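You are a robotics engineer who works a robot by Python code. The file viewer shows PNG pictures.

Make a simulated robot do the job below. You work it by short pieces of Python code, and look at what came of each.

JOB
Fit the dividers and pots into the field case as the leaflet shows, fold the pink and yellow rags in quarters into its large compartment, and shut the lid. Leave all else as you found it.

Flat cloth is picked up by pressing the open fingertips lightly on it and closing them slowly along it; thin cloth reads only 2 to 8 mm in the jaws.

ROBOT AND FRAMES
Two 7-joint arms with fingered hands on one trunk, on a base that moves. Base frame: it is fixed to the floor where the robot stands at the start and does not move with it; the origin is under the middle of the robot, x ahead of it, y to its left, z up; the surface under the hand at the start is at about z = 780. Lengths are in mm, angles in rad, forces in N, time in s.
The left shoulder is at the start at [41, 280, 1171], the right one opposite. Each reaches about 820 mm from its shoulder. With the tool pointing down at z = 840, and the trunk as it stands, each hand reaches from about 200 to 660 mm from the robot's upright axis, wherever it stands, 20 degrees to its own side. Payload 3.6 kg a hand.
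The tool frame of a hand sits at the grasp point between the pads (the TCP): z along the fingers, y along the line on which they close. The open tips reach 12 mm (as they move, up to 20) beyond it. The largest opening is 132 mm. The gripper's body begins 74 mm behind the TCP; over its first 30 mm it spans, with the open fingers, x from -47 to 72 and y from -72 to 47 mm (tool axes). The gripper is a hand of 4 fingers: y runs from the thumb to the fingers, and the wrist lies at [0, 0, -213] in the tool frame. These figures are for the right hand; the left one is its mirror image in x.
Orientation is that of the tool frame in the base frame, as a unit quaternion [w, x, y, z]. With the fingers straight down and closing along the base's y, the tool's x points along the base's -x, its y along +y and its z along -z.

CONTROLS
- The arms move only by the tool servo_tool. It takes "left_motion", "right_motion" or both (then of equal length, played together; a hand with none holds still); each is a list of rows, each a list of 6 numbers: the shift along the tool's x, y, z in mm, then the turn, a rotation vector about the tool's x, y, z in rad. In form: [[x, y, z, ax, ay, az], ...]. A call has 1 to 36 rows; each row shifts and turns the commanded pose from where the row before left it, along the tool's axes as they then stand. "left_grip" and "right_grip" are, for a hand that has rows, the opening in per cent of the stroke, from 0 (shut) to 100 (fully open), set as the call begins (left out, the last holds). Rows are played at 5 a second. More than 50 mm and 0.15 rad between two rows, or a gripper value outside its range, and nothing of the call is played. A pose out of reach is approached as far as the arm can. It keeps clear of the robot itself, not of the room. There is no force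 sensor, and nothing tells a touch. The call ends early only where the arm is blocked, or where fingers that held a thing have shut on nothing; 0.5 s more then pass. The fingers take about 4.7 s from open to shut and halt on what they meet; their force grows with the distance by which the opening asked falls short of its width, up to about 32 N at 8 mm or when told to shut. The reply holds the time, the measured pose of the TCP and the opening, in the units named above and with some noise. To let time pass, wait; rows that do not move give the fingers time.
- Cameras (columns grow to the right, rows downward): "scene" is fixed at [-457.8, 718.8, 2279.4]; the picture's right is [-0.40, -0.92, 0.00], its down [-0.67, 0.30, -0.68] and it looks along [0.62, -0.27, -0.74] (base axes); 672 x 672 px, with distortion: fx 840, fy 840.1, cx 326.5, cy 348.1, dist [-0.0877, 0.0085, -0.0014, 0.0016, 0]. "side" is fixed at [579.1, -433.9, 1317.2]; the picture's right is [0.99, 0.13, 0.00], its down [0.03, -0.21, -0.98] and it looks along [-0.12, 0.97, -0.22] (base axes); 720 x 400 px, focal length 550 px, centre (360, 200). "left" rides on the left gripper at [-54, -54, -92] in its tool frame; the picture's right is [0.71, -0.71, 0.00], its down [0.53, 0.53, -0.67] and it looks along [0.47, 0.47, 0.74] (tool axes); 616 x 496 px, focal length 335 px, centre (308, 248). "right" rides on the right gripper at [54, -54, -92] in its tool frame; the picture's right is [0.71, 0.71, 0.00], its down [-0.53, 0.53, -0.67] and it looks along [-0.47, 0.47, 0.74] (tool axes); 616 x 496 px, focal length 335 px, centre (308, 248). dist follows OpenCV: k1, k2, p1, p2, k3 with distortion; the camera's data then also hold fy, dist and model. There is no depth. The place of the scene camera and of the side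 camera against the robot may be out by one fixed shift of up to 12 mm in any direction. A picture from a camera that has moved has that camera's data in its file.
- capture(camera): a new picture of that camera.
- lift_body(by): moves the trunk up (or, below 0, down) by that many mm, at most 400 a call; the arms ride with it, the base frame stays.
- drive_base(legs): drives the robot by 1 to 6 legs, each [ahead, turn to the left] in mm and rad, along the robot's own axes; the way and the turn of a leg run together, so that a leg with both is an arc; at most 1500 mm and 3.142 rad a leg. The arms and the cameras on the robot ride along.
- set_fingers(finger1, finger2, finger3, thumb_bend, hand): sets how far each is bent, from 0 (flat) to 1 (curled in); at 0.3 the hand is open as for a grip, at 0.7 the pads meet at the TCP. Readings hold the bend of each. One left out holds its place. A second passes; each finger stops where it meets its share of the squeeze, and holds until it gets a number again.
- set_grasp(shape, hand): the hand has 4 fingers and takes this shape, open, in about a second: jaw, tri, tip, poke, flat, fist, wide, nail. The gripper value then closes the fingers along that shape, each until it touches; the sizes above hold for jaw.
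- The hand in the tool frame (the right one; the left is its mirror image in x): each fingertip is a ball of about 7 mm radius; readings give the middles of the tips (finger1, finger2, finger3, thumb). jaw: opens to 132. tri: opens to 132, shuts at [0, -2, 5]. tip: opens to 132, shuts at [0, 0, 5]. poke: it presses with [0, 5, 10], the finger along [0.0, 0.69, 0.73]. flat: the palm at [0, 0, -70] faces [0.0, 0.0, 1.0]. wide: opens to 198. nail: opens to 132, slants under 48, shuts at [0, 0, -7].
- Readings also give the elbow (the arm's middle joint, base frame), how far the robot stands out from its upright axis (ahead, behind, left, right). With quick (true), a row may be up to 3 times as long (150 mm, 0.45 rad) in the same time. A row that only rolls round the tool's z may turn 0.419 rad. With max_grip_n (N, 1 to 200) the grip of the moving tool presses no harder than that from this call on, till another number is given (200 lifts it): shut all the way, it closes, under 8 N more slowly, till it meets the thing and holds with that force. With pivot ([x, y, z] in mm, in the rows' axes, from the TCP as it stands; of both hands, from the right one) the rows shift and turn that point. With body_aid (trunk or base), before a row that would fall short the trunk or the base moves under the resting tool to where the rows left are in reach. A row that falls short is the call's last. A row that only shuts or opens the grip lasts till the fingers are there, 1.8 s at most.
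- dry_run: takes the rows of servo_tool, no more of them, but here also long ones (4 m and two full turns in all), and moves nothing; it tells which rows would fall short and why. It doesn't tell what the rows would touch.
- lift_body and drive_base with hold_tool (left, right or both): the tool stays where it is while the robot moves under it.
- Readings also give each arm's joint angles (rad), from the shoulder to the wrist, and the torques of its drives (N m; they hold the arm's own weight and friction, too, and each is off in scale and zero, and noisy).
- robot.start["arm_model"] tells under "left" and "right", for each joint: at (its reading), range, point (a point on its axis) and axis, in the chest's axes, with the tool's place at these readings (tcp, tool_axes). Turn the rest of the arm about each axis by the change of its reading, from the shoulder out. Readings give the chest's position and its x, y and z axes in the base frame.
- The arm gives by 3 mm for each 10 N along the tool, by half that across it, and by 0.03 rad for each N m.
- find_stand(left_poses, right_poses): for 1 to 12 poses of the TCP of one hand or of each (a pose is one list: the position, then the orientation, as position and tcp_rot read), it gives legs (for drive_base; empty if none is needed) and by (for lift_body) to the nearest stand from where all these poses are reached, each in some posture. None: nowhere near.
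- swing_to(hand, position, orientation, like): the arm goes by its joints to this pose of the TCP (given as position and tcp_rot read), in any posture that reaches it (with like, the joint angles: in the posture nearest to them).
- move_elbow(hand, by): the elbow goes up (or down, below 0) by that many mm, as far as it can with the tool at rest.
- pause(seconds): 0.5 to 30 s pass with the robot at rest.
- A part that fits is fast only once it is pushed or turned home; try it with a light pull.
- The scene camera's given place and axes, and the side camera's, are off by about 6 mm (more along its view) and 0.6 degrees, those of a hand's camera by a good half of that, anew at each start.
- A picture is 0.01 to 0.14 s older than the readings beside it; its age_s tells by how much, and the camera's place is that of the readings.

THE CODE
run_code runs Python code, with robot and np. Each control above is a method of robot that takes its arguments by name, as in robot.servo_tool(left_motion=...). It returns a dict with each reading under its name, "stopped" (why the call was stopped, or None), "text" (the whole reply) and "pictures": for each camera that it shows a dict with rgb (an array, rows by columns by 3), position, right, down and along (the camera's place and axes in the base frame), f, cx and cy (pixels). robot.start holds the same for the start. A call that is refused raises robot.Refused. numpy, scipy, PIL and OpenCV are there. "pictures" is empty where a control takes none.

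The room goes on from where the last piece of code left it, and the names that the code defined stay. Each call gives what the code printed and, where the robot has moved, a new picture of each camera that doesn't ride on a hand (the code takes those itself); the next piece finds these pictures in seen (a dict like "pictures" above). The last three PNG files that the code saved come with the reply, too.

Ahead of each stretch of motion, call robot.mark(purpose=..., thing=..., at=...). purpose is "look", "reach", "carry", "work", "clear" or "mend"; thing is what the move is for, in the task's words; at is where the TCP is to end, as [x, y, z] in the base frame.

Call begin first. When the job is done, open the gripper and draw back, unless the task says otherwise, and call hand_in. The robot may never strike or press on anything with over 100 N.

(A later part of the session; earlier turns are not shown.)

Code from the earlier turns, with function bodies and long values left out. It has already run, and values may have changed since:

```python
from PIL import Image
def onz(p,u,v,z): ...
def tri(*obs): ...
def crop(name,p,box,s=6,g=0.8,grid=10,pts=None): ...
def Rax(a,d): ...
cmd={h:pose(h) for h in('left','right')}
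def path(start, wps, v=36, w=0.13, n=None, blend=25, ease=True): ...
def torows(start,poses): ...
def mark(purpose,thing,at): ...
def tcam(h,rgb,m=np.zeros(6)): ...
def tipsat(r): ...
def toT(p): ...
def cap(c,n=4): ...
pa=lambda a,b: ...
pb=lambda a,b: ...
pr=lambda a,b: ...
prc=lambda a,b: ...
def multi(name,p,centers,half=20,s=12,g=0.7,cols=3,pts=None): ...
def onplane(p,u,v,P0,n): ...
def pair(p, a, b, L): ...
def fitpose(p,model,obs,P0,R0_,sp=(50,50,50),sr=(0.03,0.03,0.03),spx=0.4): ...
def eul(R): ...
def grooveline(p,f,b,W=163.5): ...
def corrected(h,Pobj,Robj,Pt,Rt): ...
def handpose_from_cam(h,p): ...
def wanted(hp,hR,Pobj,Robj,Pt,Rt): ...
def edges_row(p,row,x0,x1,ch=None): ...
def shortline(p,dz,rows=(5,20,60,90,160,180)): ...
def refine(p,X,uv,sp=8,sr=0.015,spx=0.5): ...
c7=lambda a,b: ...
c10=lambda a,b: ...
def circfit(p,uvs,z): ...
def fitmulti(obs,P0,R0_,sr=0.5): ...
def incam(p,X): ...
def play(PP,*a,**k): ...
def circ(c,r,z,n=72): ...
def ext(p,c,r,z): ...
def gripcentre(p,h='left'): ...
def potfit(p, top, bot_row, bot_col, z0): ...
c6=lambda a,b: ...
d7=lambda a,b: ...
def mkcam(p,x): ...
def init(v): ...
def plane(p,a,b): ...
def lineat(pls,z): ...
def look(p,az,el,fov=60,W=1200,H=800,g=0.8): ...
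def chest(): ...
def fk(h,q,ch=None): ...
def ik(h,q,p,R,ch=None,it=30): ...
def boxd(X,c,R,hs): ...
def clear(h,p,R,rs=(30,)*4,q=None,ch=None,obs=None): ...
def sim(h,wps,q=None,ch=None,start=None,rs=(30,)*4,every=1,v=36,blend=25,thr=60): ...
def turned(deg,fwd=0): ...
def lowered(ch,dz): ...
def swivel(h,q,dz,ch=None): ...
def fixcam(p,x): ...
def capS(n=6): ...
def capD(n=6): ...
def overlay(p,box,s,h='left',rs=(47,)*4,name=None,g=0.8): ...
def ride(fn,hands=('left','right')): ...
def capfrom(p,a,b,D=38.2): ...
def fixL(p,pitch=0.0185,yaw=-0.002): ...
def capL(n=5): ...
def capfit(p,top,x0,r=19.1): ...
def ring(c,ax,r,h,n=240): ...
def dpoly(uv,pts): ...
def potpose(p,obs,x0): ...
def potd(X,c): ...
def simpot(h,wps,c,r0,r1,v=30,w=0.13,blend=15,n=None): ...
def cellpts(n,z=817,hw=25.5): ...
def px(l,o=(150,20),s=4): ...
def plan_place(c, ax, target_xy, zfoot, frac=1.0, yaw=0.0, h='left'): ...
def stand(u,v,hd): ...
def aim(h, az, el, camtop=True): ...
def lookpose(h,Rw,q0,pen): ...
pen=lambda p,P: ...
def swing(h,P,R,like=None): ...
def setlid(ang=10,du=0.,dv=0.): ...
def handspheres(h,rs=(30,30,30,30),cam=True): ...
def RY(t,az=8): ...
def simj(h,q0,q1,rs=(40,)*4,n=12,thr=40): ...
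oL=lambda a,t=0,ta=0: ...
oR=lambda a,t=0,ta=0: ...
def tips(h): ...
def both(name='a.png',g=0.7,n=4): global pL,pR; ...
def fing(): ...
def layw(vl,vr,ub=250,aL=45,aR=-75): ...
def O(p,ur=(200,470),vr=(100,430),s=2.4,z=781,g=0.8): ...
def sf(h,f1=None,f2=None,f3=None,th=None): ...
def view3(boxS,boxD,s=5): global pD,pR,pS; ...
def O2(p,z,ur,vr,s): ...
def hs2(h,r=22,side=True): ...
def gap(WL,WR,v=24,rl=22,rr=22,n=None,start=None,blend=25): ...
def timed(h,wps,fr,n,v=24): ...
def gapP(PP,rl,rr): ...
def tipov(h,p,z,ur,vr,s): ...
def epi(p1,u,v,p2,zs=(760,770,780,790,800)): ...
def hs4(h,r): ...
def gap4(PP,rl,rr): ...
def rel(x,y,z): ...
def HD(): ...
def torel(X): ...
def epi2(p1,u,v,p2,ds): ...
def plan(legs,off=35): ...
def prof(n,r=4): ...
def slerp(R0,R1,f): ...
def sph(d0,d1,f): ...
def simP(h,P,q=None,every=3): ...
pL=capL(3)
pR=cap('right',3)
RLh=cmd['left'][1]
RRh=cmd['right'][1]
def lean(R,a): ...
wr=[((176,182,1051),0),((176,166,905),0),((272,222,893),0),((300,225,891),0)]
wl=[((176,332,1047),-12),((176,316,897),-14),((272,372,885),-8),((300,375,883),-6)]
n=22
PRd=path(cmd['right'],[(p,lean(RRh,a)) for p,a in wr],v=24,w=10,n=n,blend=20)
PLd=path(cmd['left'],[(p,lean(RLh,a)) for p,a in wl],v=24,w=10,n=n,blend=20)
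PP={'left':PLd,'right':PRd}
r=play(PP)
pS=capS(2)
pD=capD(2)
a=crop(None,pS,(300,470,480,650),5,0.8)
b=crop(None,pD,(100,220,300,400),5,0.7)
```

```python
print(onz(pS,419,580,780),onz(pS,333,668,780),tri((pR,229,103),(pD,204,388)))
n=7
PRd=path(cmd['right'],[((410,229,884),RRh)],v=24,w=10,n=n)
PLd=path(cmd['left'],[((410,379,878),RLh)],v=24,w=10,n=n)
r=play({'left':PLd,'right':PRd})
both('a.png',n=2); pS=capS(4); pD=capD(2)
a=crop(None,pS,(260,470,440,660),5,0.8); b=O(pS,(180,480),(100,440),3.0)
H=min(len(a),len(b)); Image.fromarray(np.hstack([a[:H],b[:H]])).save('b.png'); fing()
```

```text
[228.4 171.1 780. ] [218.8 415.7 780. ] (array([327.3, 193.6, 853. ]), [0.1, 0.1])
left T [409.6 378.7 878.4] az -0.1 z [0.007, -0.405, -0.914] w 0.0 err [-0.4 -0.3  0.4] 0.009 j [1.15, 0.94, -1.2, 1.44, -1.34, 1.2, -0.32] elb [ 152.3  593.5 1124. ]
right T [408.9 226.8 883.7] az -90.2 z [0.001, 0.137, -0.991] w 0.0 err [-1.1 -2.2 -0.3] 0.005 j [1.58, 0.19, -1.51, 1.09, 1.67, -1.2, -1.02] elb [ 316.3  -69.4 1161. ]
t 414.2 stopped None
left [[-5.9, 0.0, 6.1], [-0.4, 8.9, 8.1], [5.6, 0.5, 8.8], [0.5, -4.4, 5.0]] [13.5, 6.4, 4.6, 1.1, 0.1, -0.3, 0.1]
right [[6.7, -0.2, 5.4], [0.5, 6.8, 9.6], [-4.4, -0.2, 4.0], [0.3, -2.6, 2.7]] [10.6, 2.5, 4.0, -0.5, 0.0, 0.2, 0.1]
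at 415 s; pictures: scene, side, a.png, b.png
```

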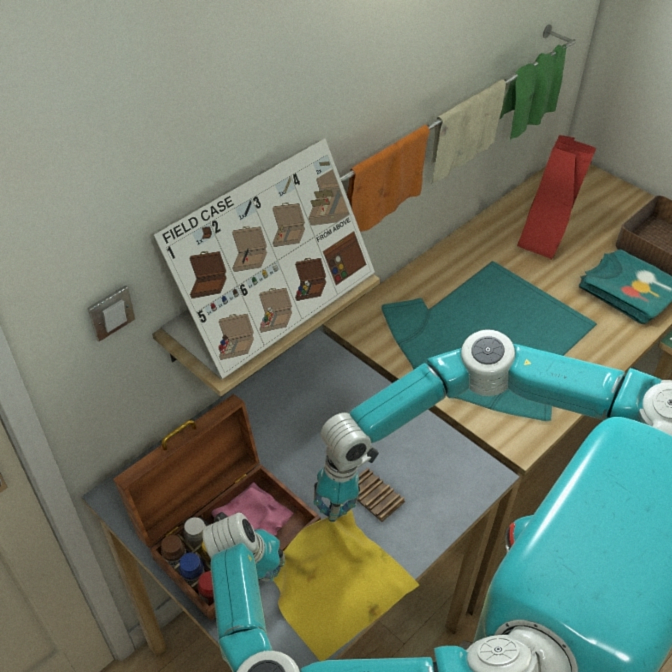

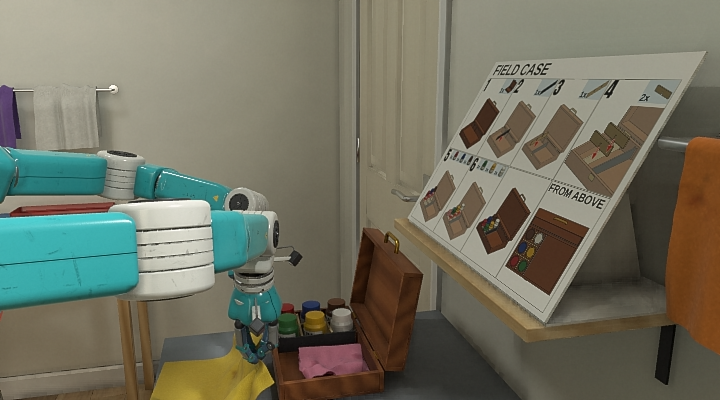

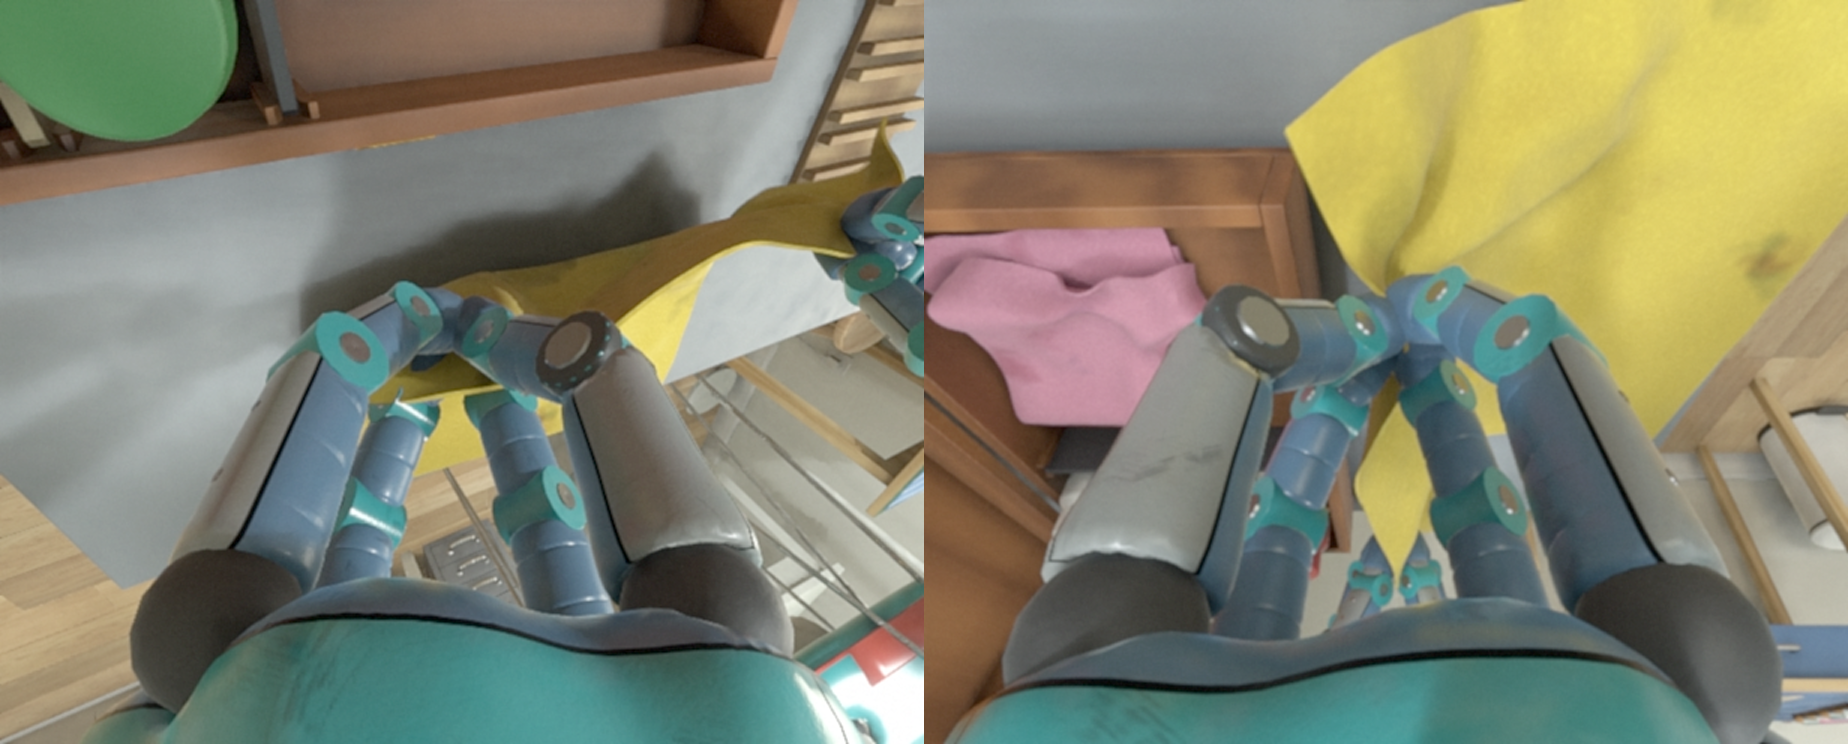

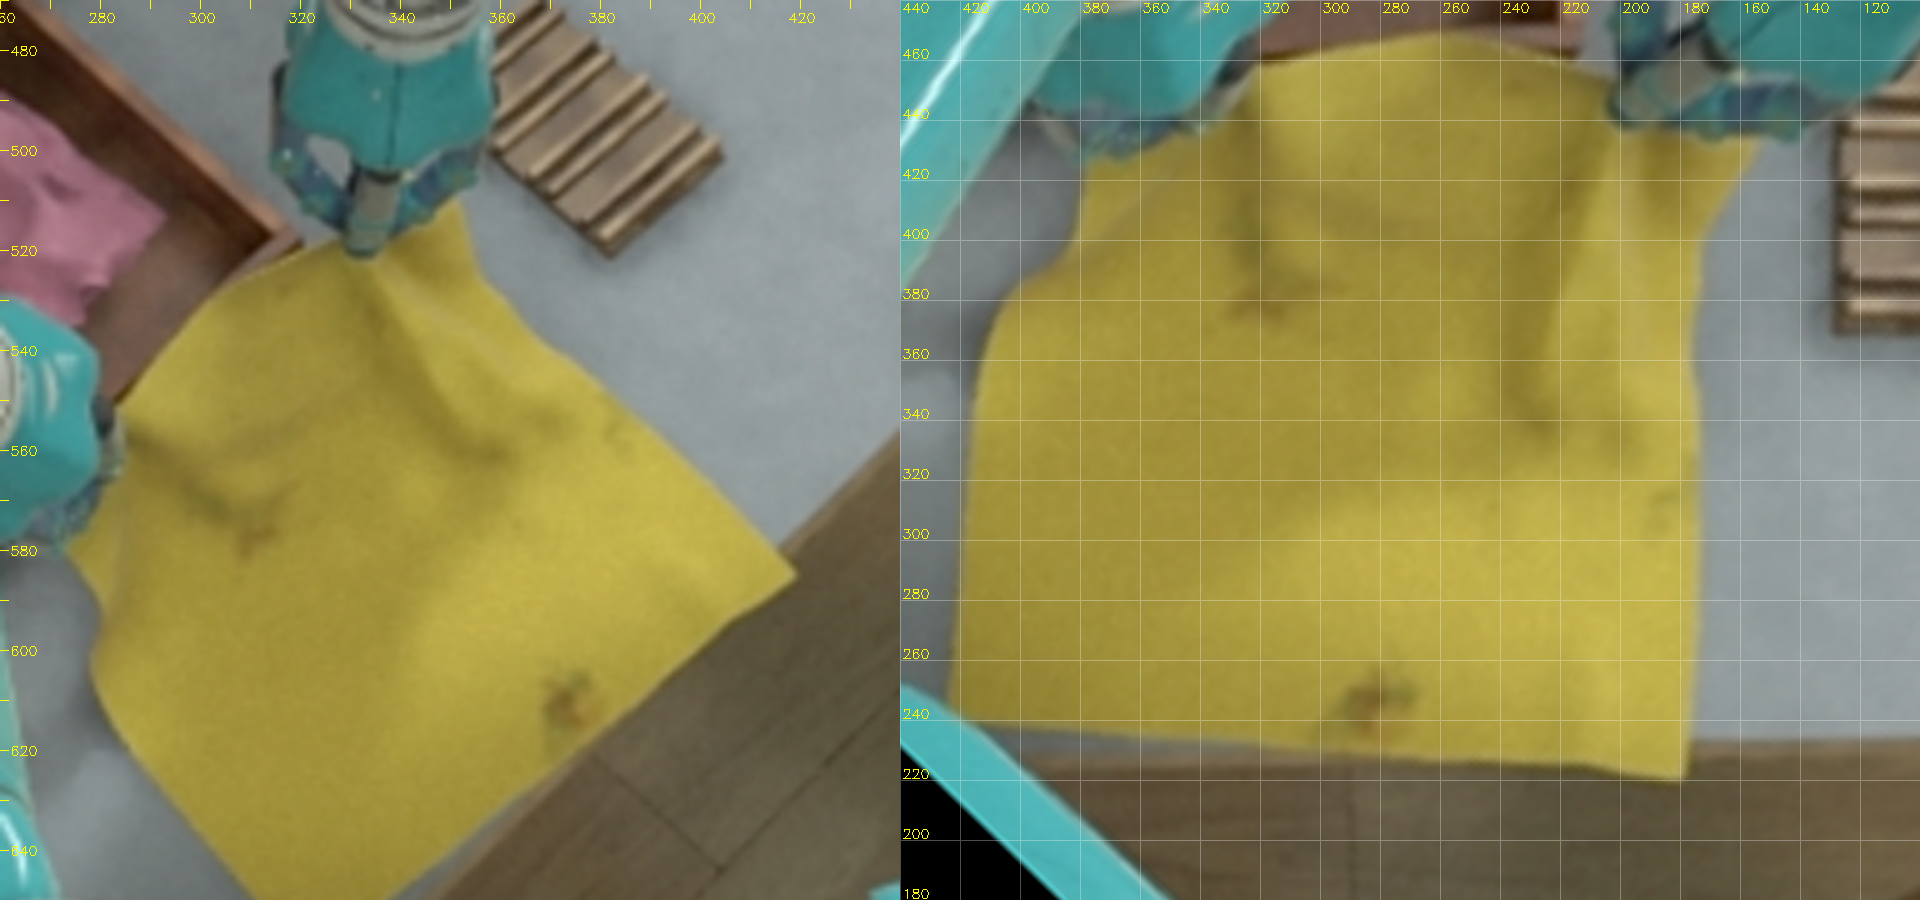

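```python
pL=capL(3); pR=cap('right',3); pD=capD(3)
crop('a.png',pL,(220,70,616,300),4,0.7)
crop('b.png',pR,(220,60,400,420),3,0.9)
print(tips('left').round(1),tips('right').round(1))
print('K3',tri((pR,241,87),(pL,589,80)),tri((pR,241,87),(pD,274,381)))
```

```text
[[413.9 380.1 871.2]
 [403.7 381.5 868.3]
 [405.4 371.9 871.8]
 [412.4 373.5 875.3]] [[404.3 222.7 877.7]
 [403.8 232.6 874.8]
 [412.2 230.3 880.1]
 [410.6 225.1 880.7]]
K3 (array([434.6, 194. , 841.6]), [1.3, 1.3]) (array([432.8, 189.8, 852.2]), [1.6, 1.6])
at 415 s; pictures: a.png, b.png
```

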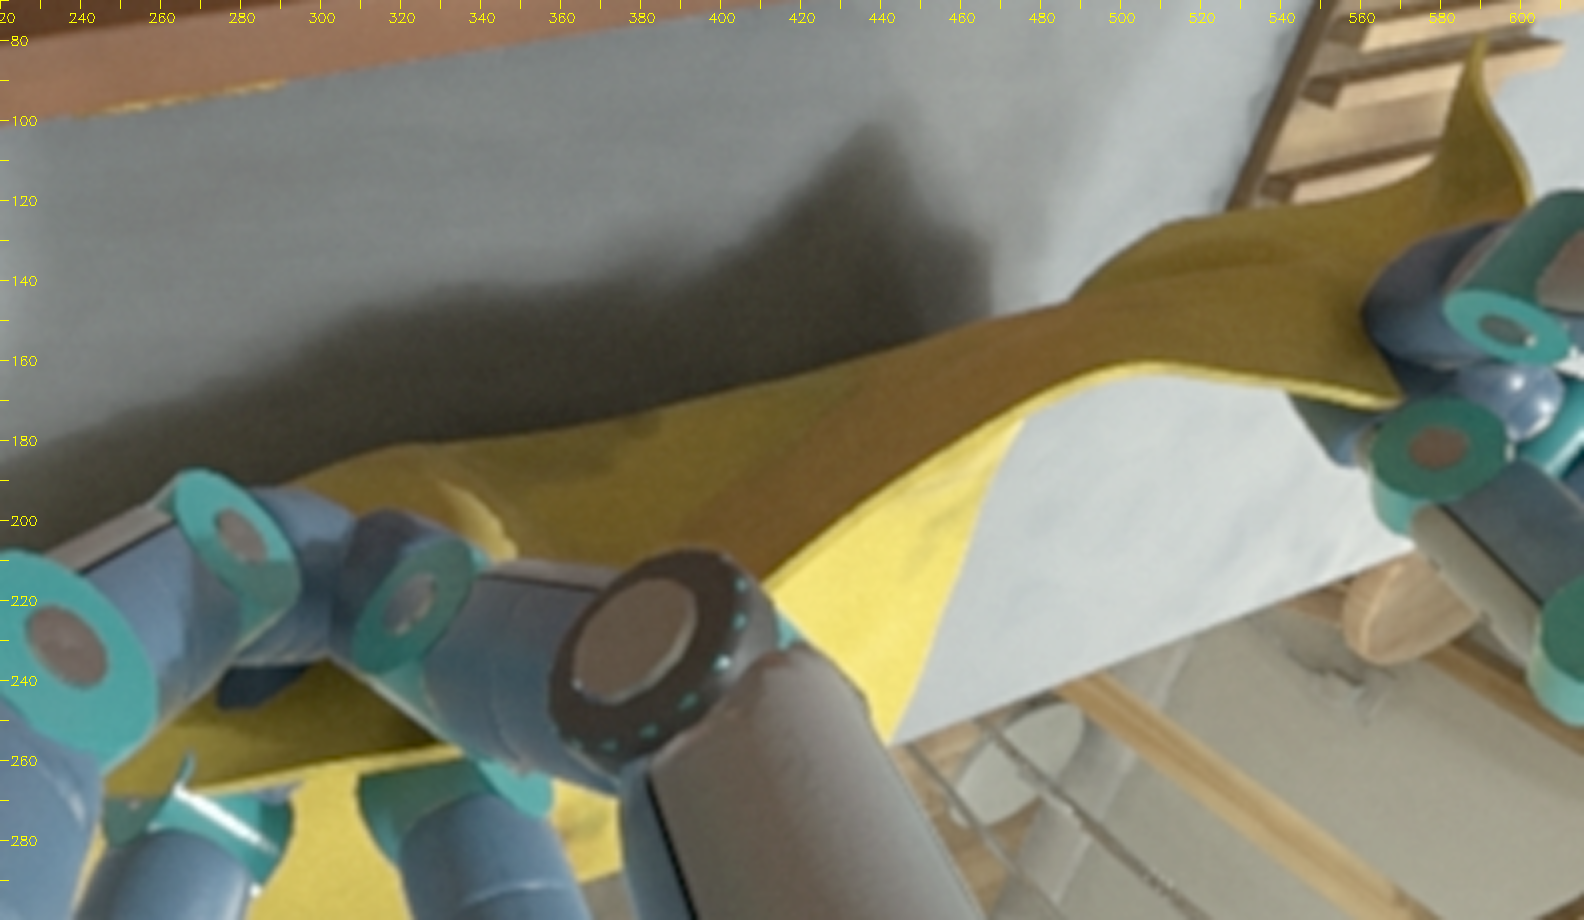

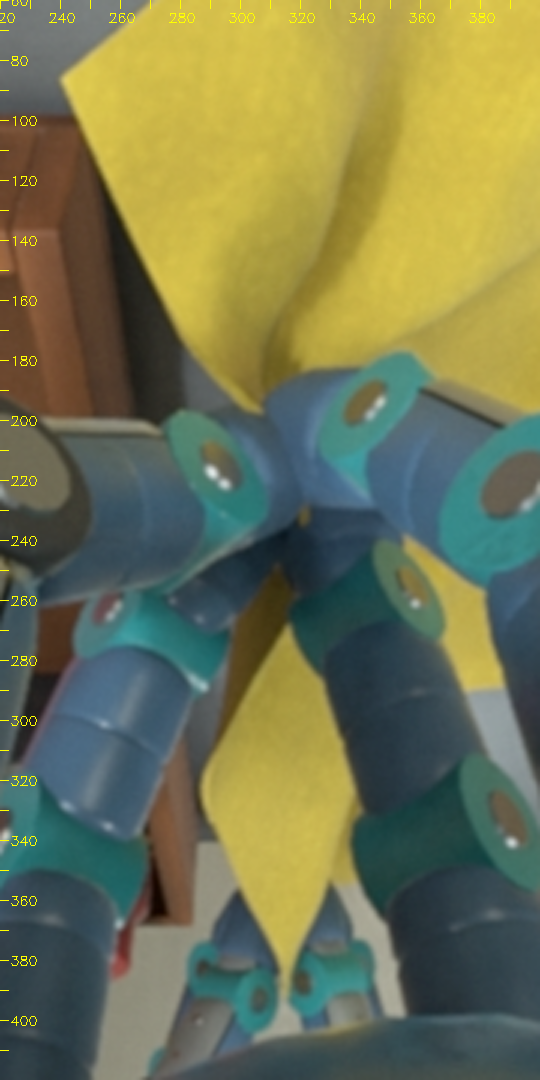

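```python
wr=[((432,231,887),0),((400,233,900),0),((365,235,903),3),((320,236,890),12),((282,237,860),22),((260,238,828),30)]
wl=[((417,381,881),0),((397,384,893),0),((367,387,897),3),((324,389,885),12),((290,391,857),22),((269,393,828),30)]
def joinw(h,w,R,ns):
    P=[]; cur=cmd[h]
    for (p,a),m in zip(w,ns):
        nxt=(np.array(p,float),lean(R,a))
        P+=[(cur[0]+(nxt[0]-cur[0])*(i+1)/m,slerp(cur[1],nxt[1],(i+1)/m)) for i in range(m)]; cur=nxt
    return P
ns=[2,2,2,2,2,3]
PP={'left':joinw('left',wl,RLh,ns),'right':joinw('right',wr,RRh,ns)}
for h in PP: PP[h].insert(2,PP[h][1])
print([round(float(np.linalg.norm(a[0]-b[0])),1) for a,b in zip(PP['left'],PP['right'])])
gap4(PP,7,7)
r=robot.dry_run(**{h+'_motion':torows(cmd[h],PP[h]) for h in PP}); print(r['text'])
if 'every row is in reach' in r['text']:
    mark('work','yellow rag, first fold',(246,238,803))
    r=play(PP)
    both('a.png',n=2); pS=capS(4); pD=capD(2)
    a=crop(None,pS,(260,470,440,660),5,0.8); b=O(pS,(180,480),(100,440),3.0)
    H=min(len(a),len(b)); Image.fromarray(np.hstack([a[:H],b[:H]])).save('b.png'); fing()
```

```text
[150.3, 150.9, 150.9, 150.9, 151.2, 151.6, 152.1, 152.6, 153.1, 153.7, 154.2, 154.6, 154.9, 155.3]
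[96, 97, 97, 97, 97, 97, 98, 98, 99, 100, 100, 100, 101, 101]
every row is in reach
left fingertips at the last pose, as now bent (base frame): [[125.0, 465.0, 823.0], [117.0, 464.0, 816.0], [121.0, 454.0, 820.0], [124.0, 458.0, 826.0]]
right fingertips at the last pose, as now bent (base frame): [[164.0, 307.0, 820.0], [161.0, 316.0, 817.0], [166.0, 315.0, 826.0], [167.0, 310.0, 826.0]]
left T [269.2 392.8 827.2] az -0.2 z [0.46, -0.409, -0.788] w 0.0 err [ 0.2 -0.2 -0.8] 0.007 j [0.64, 1.38, -1.19, 2.24, -2.31, 0.55, 0.2] elb [  -5.2  675.6 1118.1]
right T [259.  235.9 828. ] az -86.1 z [0.497, 0.134, -0.857] w 0.0 err [-1.  -2.1 -0. ] 0.006 j [1.56, -0.02, -1.73, 1.7, 0.87, -1.41, -0.03] elb [ 288.9  -19.  1129.9]
t 419.1 stopped None
left [[-5.9, 0.0, 6.1], [0.1, 7.3, 8.1], [5.7, -0.5, 10.3], [0.5, -4.4, 5.0]] [7.2, 7.4, 3.7, 2.2, -0.1, -0.4, 0.0]
right [[6.7, -0.2, 5.4], [0.5, 6.8, 9.6], [-5.8, 0.6, 4.2], [0.3, -2.6, 2.7]] [7.8, 2.2, 4.1, 0.6, -0.1, -0.2, 0.0]
at 421 s; pictures: scene, side, a.png, b.png
```

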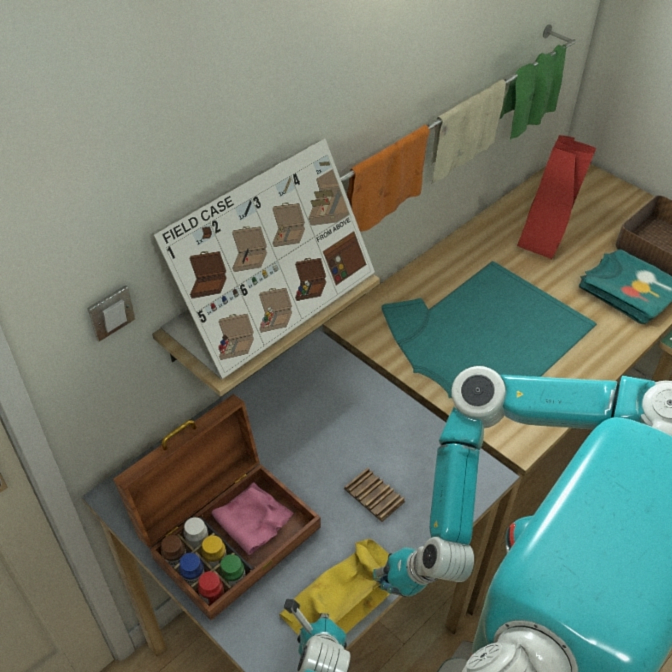

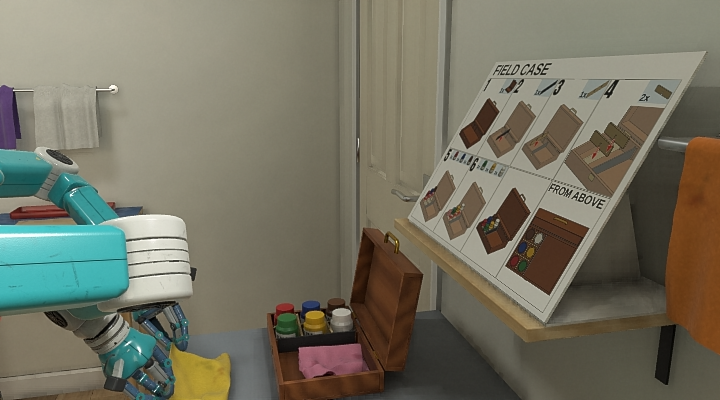

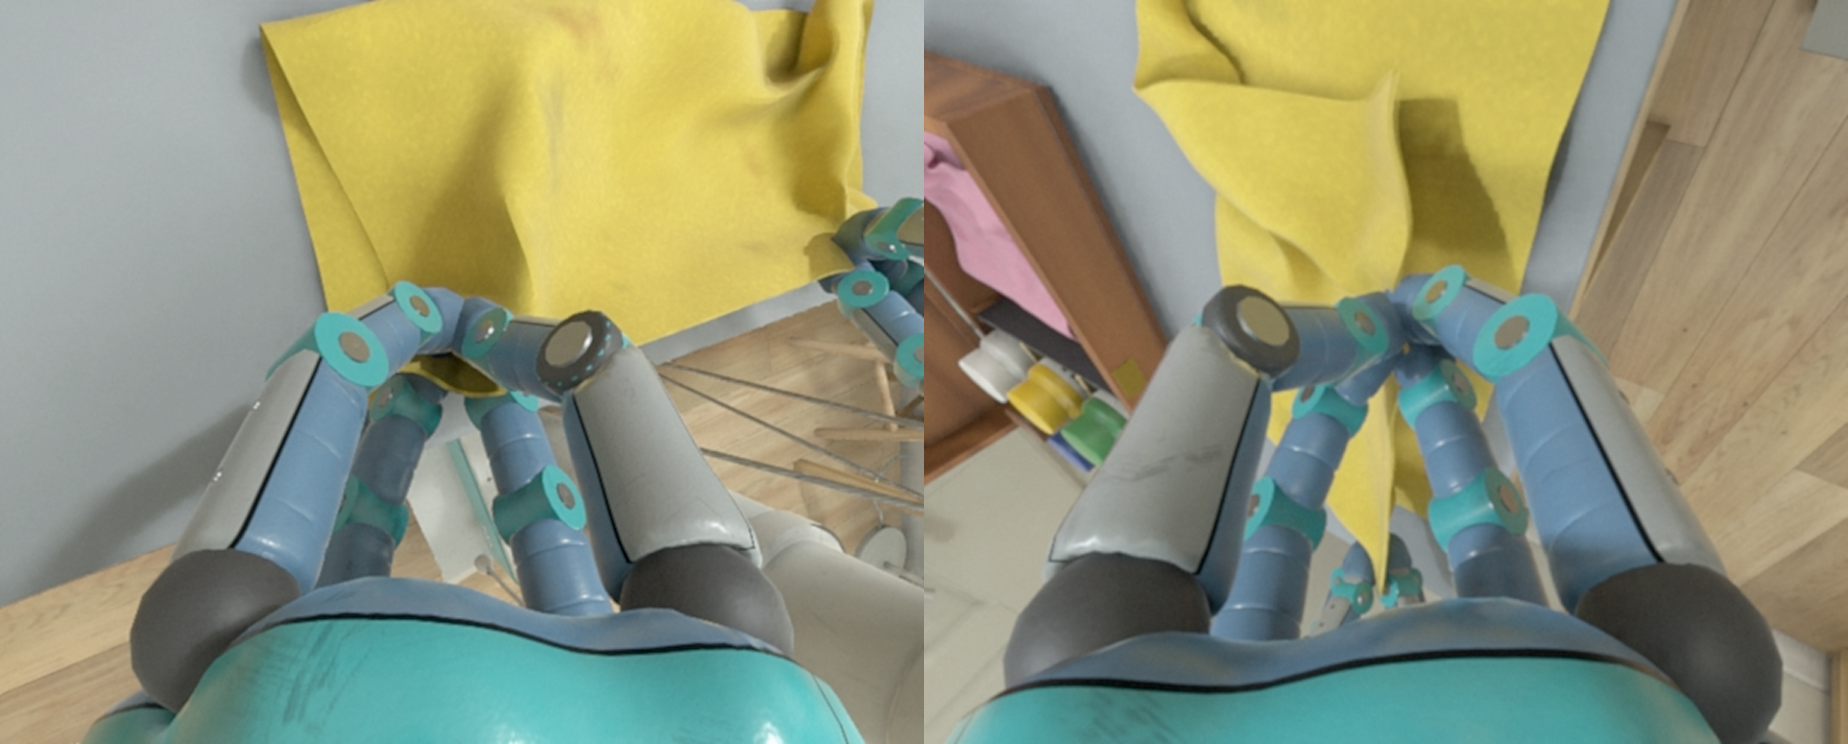

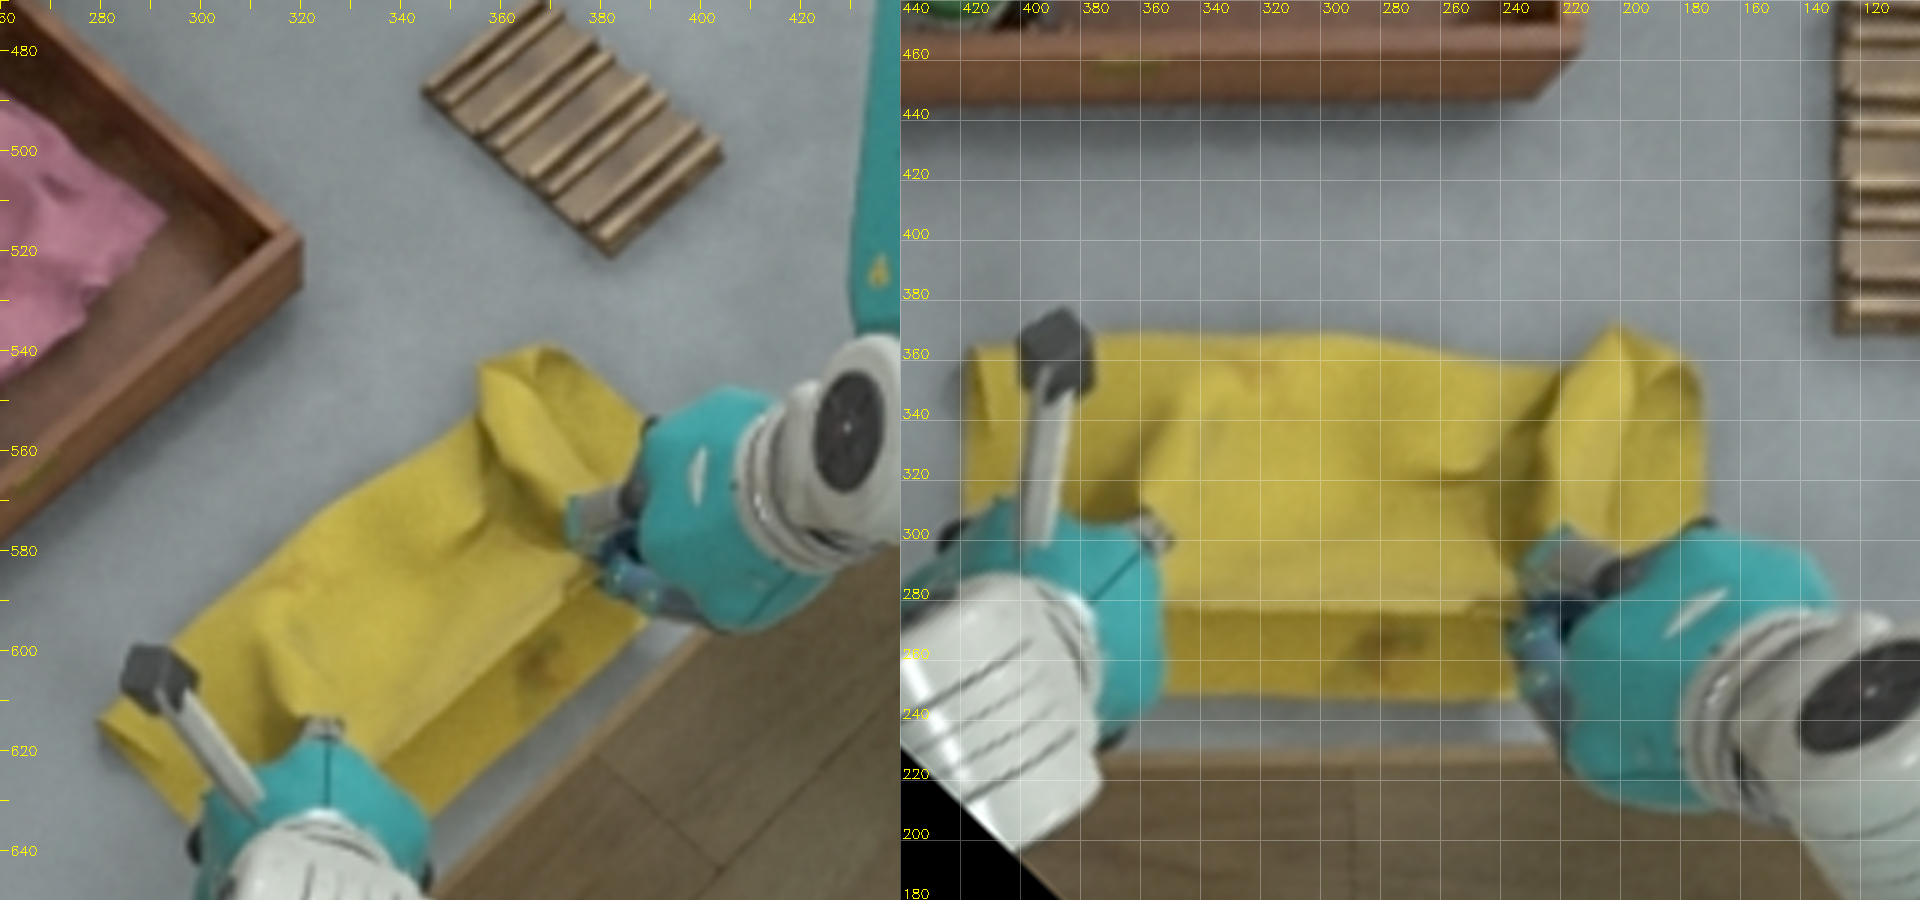

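```python
pL=capL(3); pR=cap('right',3); pD=capD(3); pS=capS(5)
crop('a.png',pR,(120,0,480,260),4,1.2)
a=crop(None,pD,(150,330,250,400),9,0.9); b=crop(None,pL,(460,0,616,200),4,1.1)
H=min(len(a),len(b)); Image.fromarray(np.hstack([a[:H],b[:H]])).save('b.png')
a=O(pR,(200,400),(150,330),4,782,1.2); b=O(pL,(200,400),(150,440),4,782,1.2)
Image.fromarray(np.hstack([a,b])).save('c.png')
print('K3',tri((pR,313,47),(pL,565,125)))
print(tips('left').round(1),tips('right').round(1))
```

```text
K3 (array([285.6, 191.7, 784.2]), [2.2, 2.2])
[[276.5 394.1 823. ]
 [269.5 394.2 816.4]
 [269.8 384.6 818.8]
 [273.1 387.6 825.9]] [[258.1 231.8 820.5]
 [259.  241.6 817.7]
 [264.  241.  826.8]
 [261.9 234.3 826.3]]
at 421 s; pictures: a.png, b.png, c.png
```

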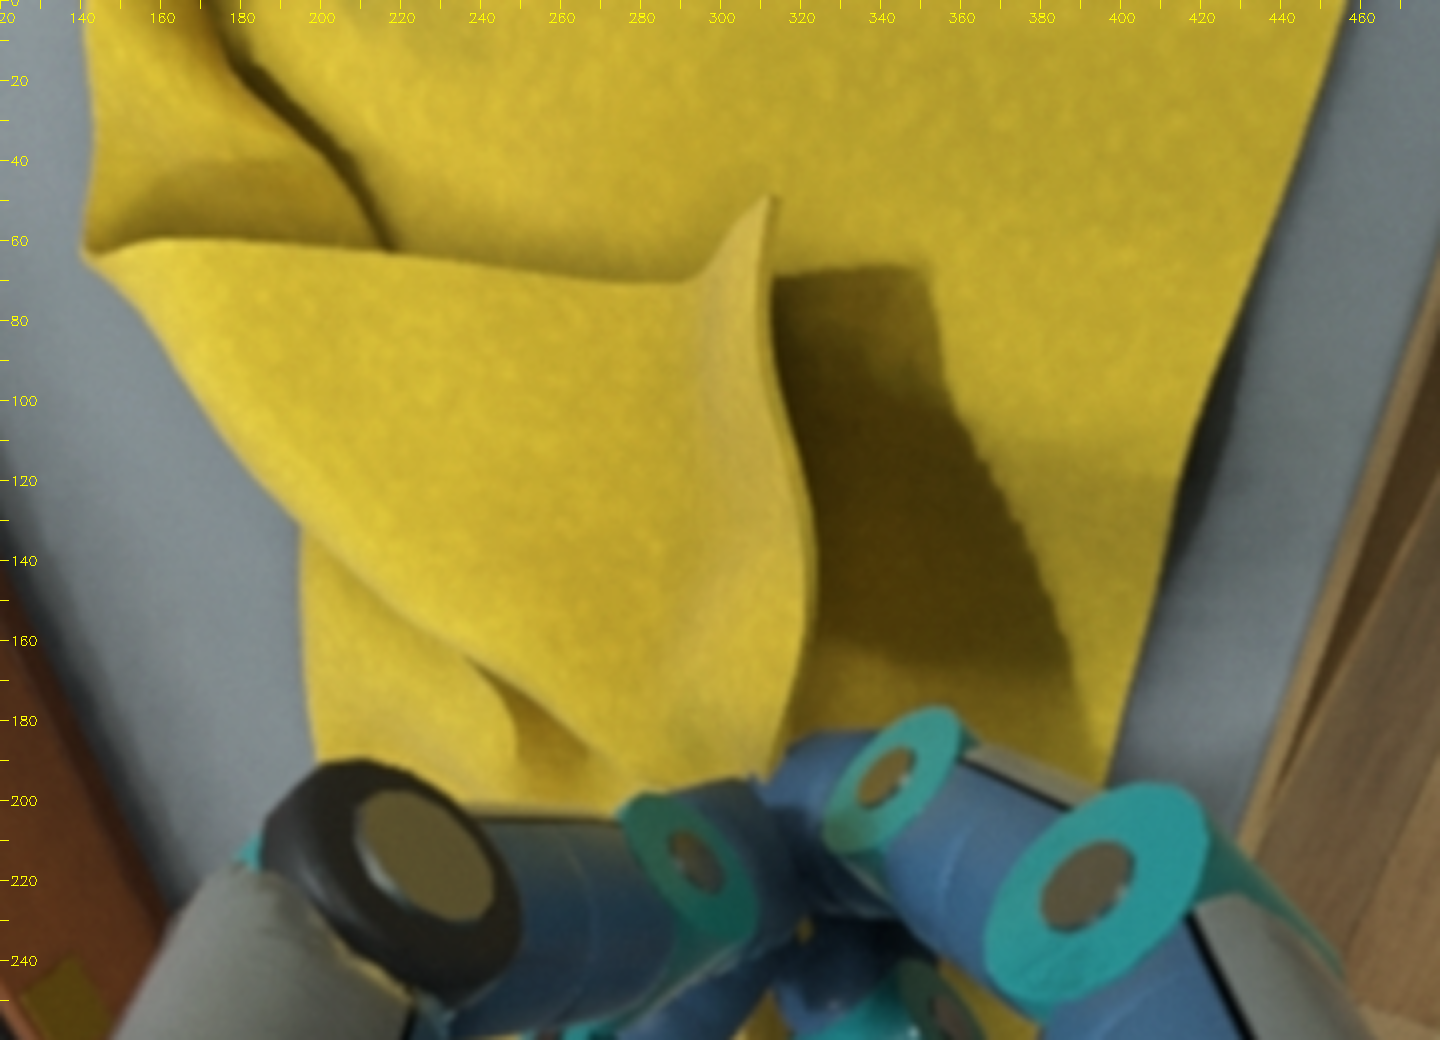

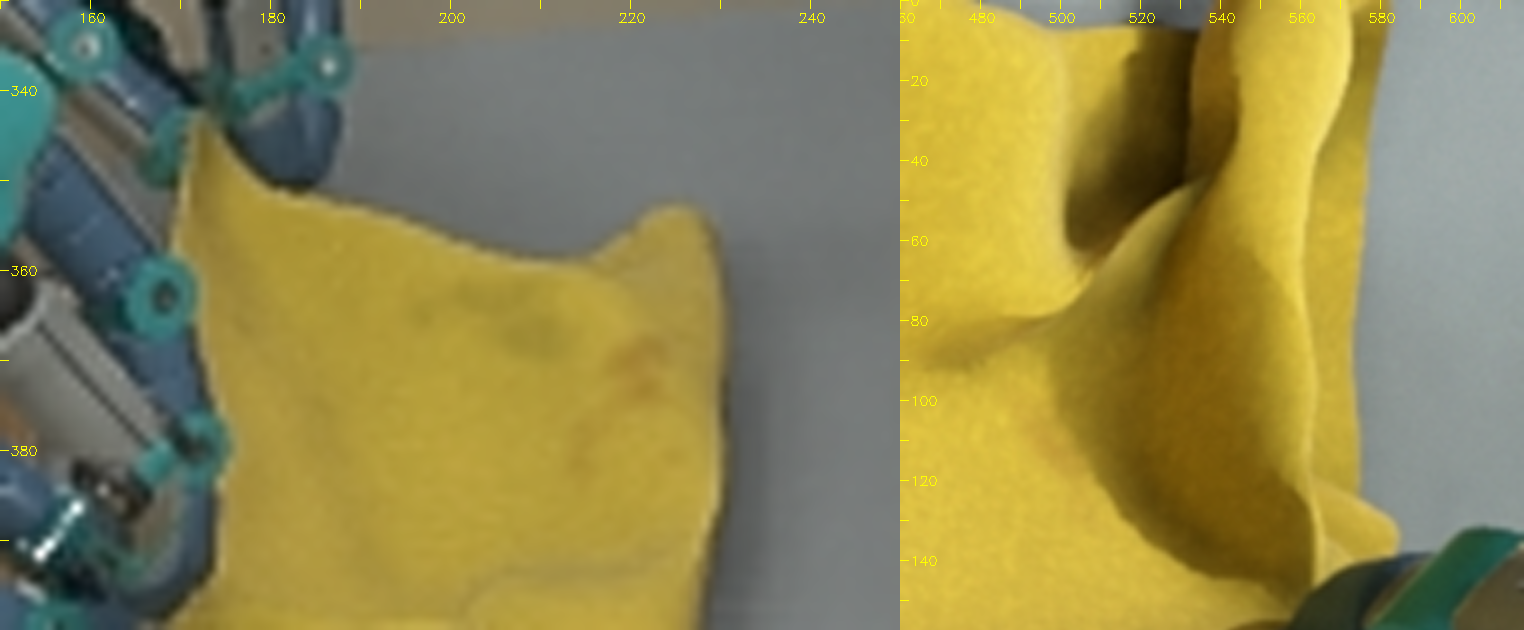

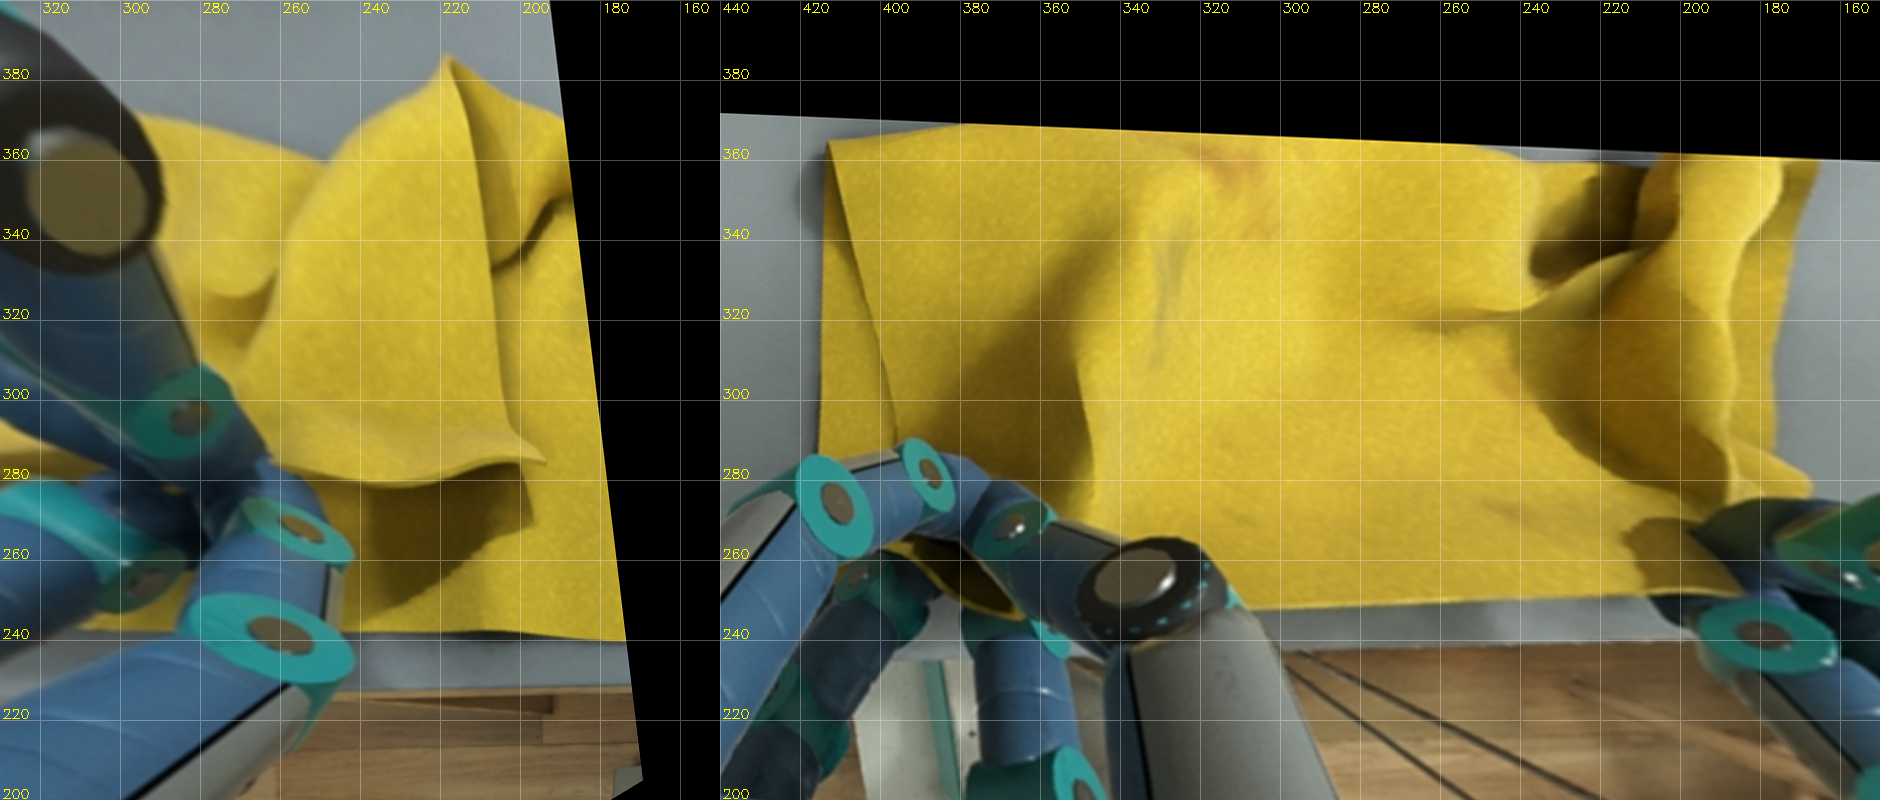

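```python
wr=[((244,237,816),31),((236,236,803),32)]
wl=[((258,394,816),31),((253,394.5,804),32)]
PP={'left':joinw('left',wl,RLh,[2,2]),'right':joinw('right',wr,RRh,[2,2])}
r=play(PP)
pL=capL(3); pR=cap('right',3); pS=capS(5)
crop('a.png',pR,(120,0,480,260),4,1.2)
a=O(pR,(200,400),(150,330),4,782,1.2); b=O(pL,(200,400),(150,440),4,782,1.2)
Image.fromarray(np.hstack([a,b])).save('c.png')
Image.fromarray(O(pS,(180,420),(120,440),4.0)).save('b.png')
print(tips('left').round(1),tips('right').round(1))
```

```text
left T [252.8 394.4 802.9] az -0.1 z [0.487, -0.406, -0.773] w 0.0 err [-0.2 -0.1 -1.1] 0.005 j [0.5, 1.35, -1.16, 2.24, -2.49, 0.51, 0.26] elb [ -23.7  674.7 1097.9]
right T [234.4 233.7 802.3] az -85.8 z [0.523, 0.133, -0.842] w 0.0 err [-1.6 -2.3 -0.7] 0.007 j [1.5, -0.09, -1.78, 1.69, 0.79, -1.46, 0.04] elb [ 275.5   -6.7 1107.9]
t 422.2 stopped None
[[260.3 395.7 799. ]
 [253.5 395.8 792.1]
 [253.8 386.2 794.5]
 [256.9 389.2 801.7]] [[233.6 229.6 794.8]
 [234.7 239.4 792. ]
 [239.4 238.8 801.2]
 [237.3 232.1 800.7]]
at 422 s; pictures: scene, side, a.png, c.png, b.png
```

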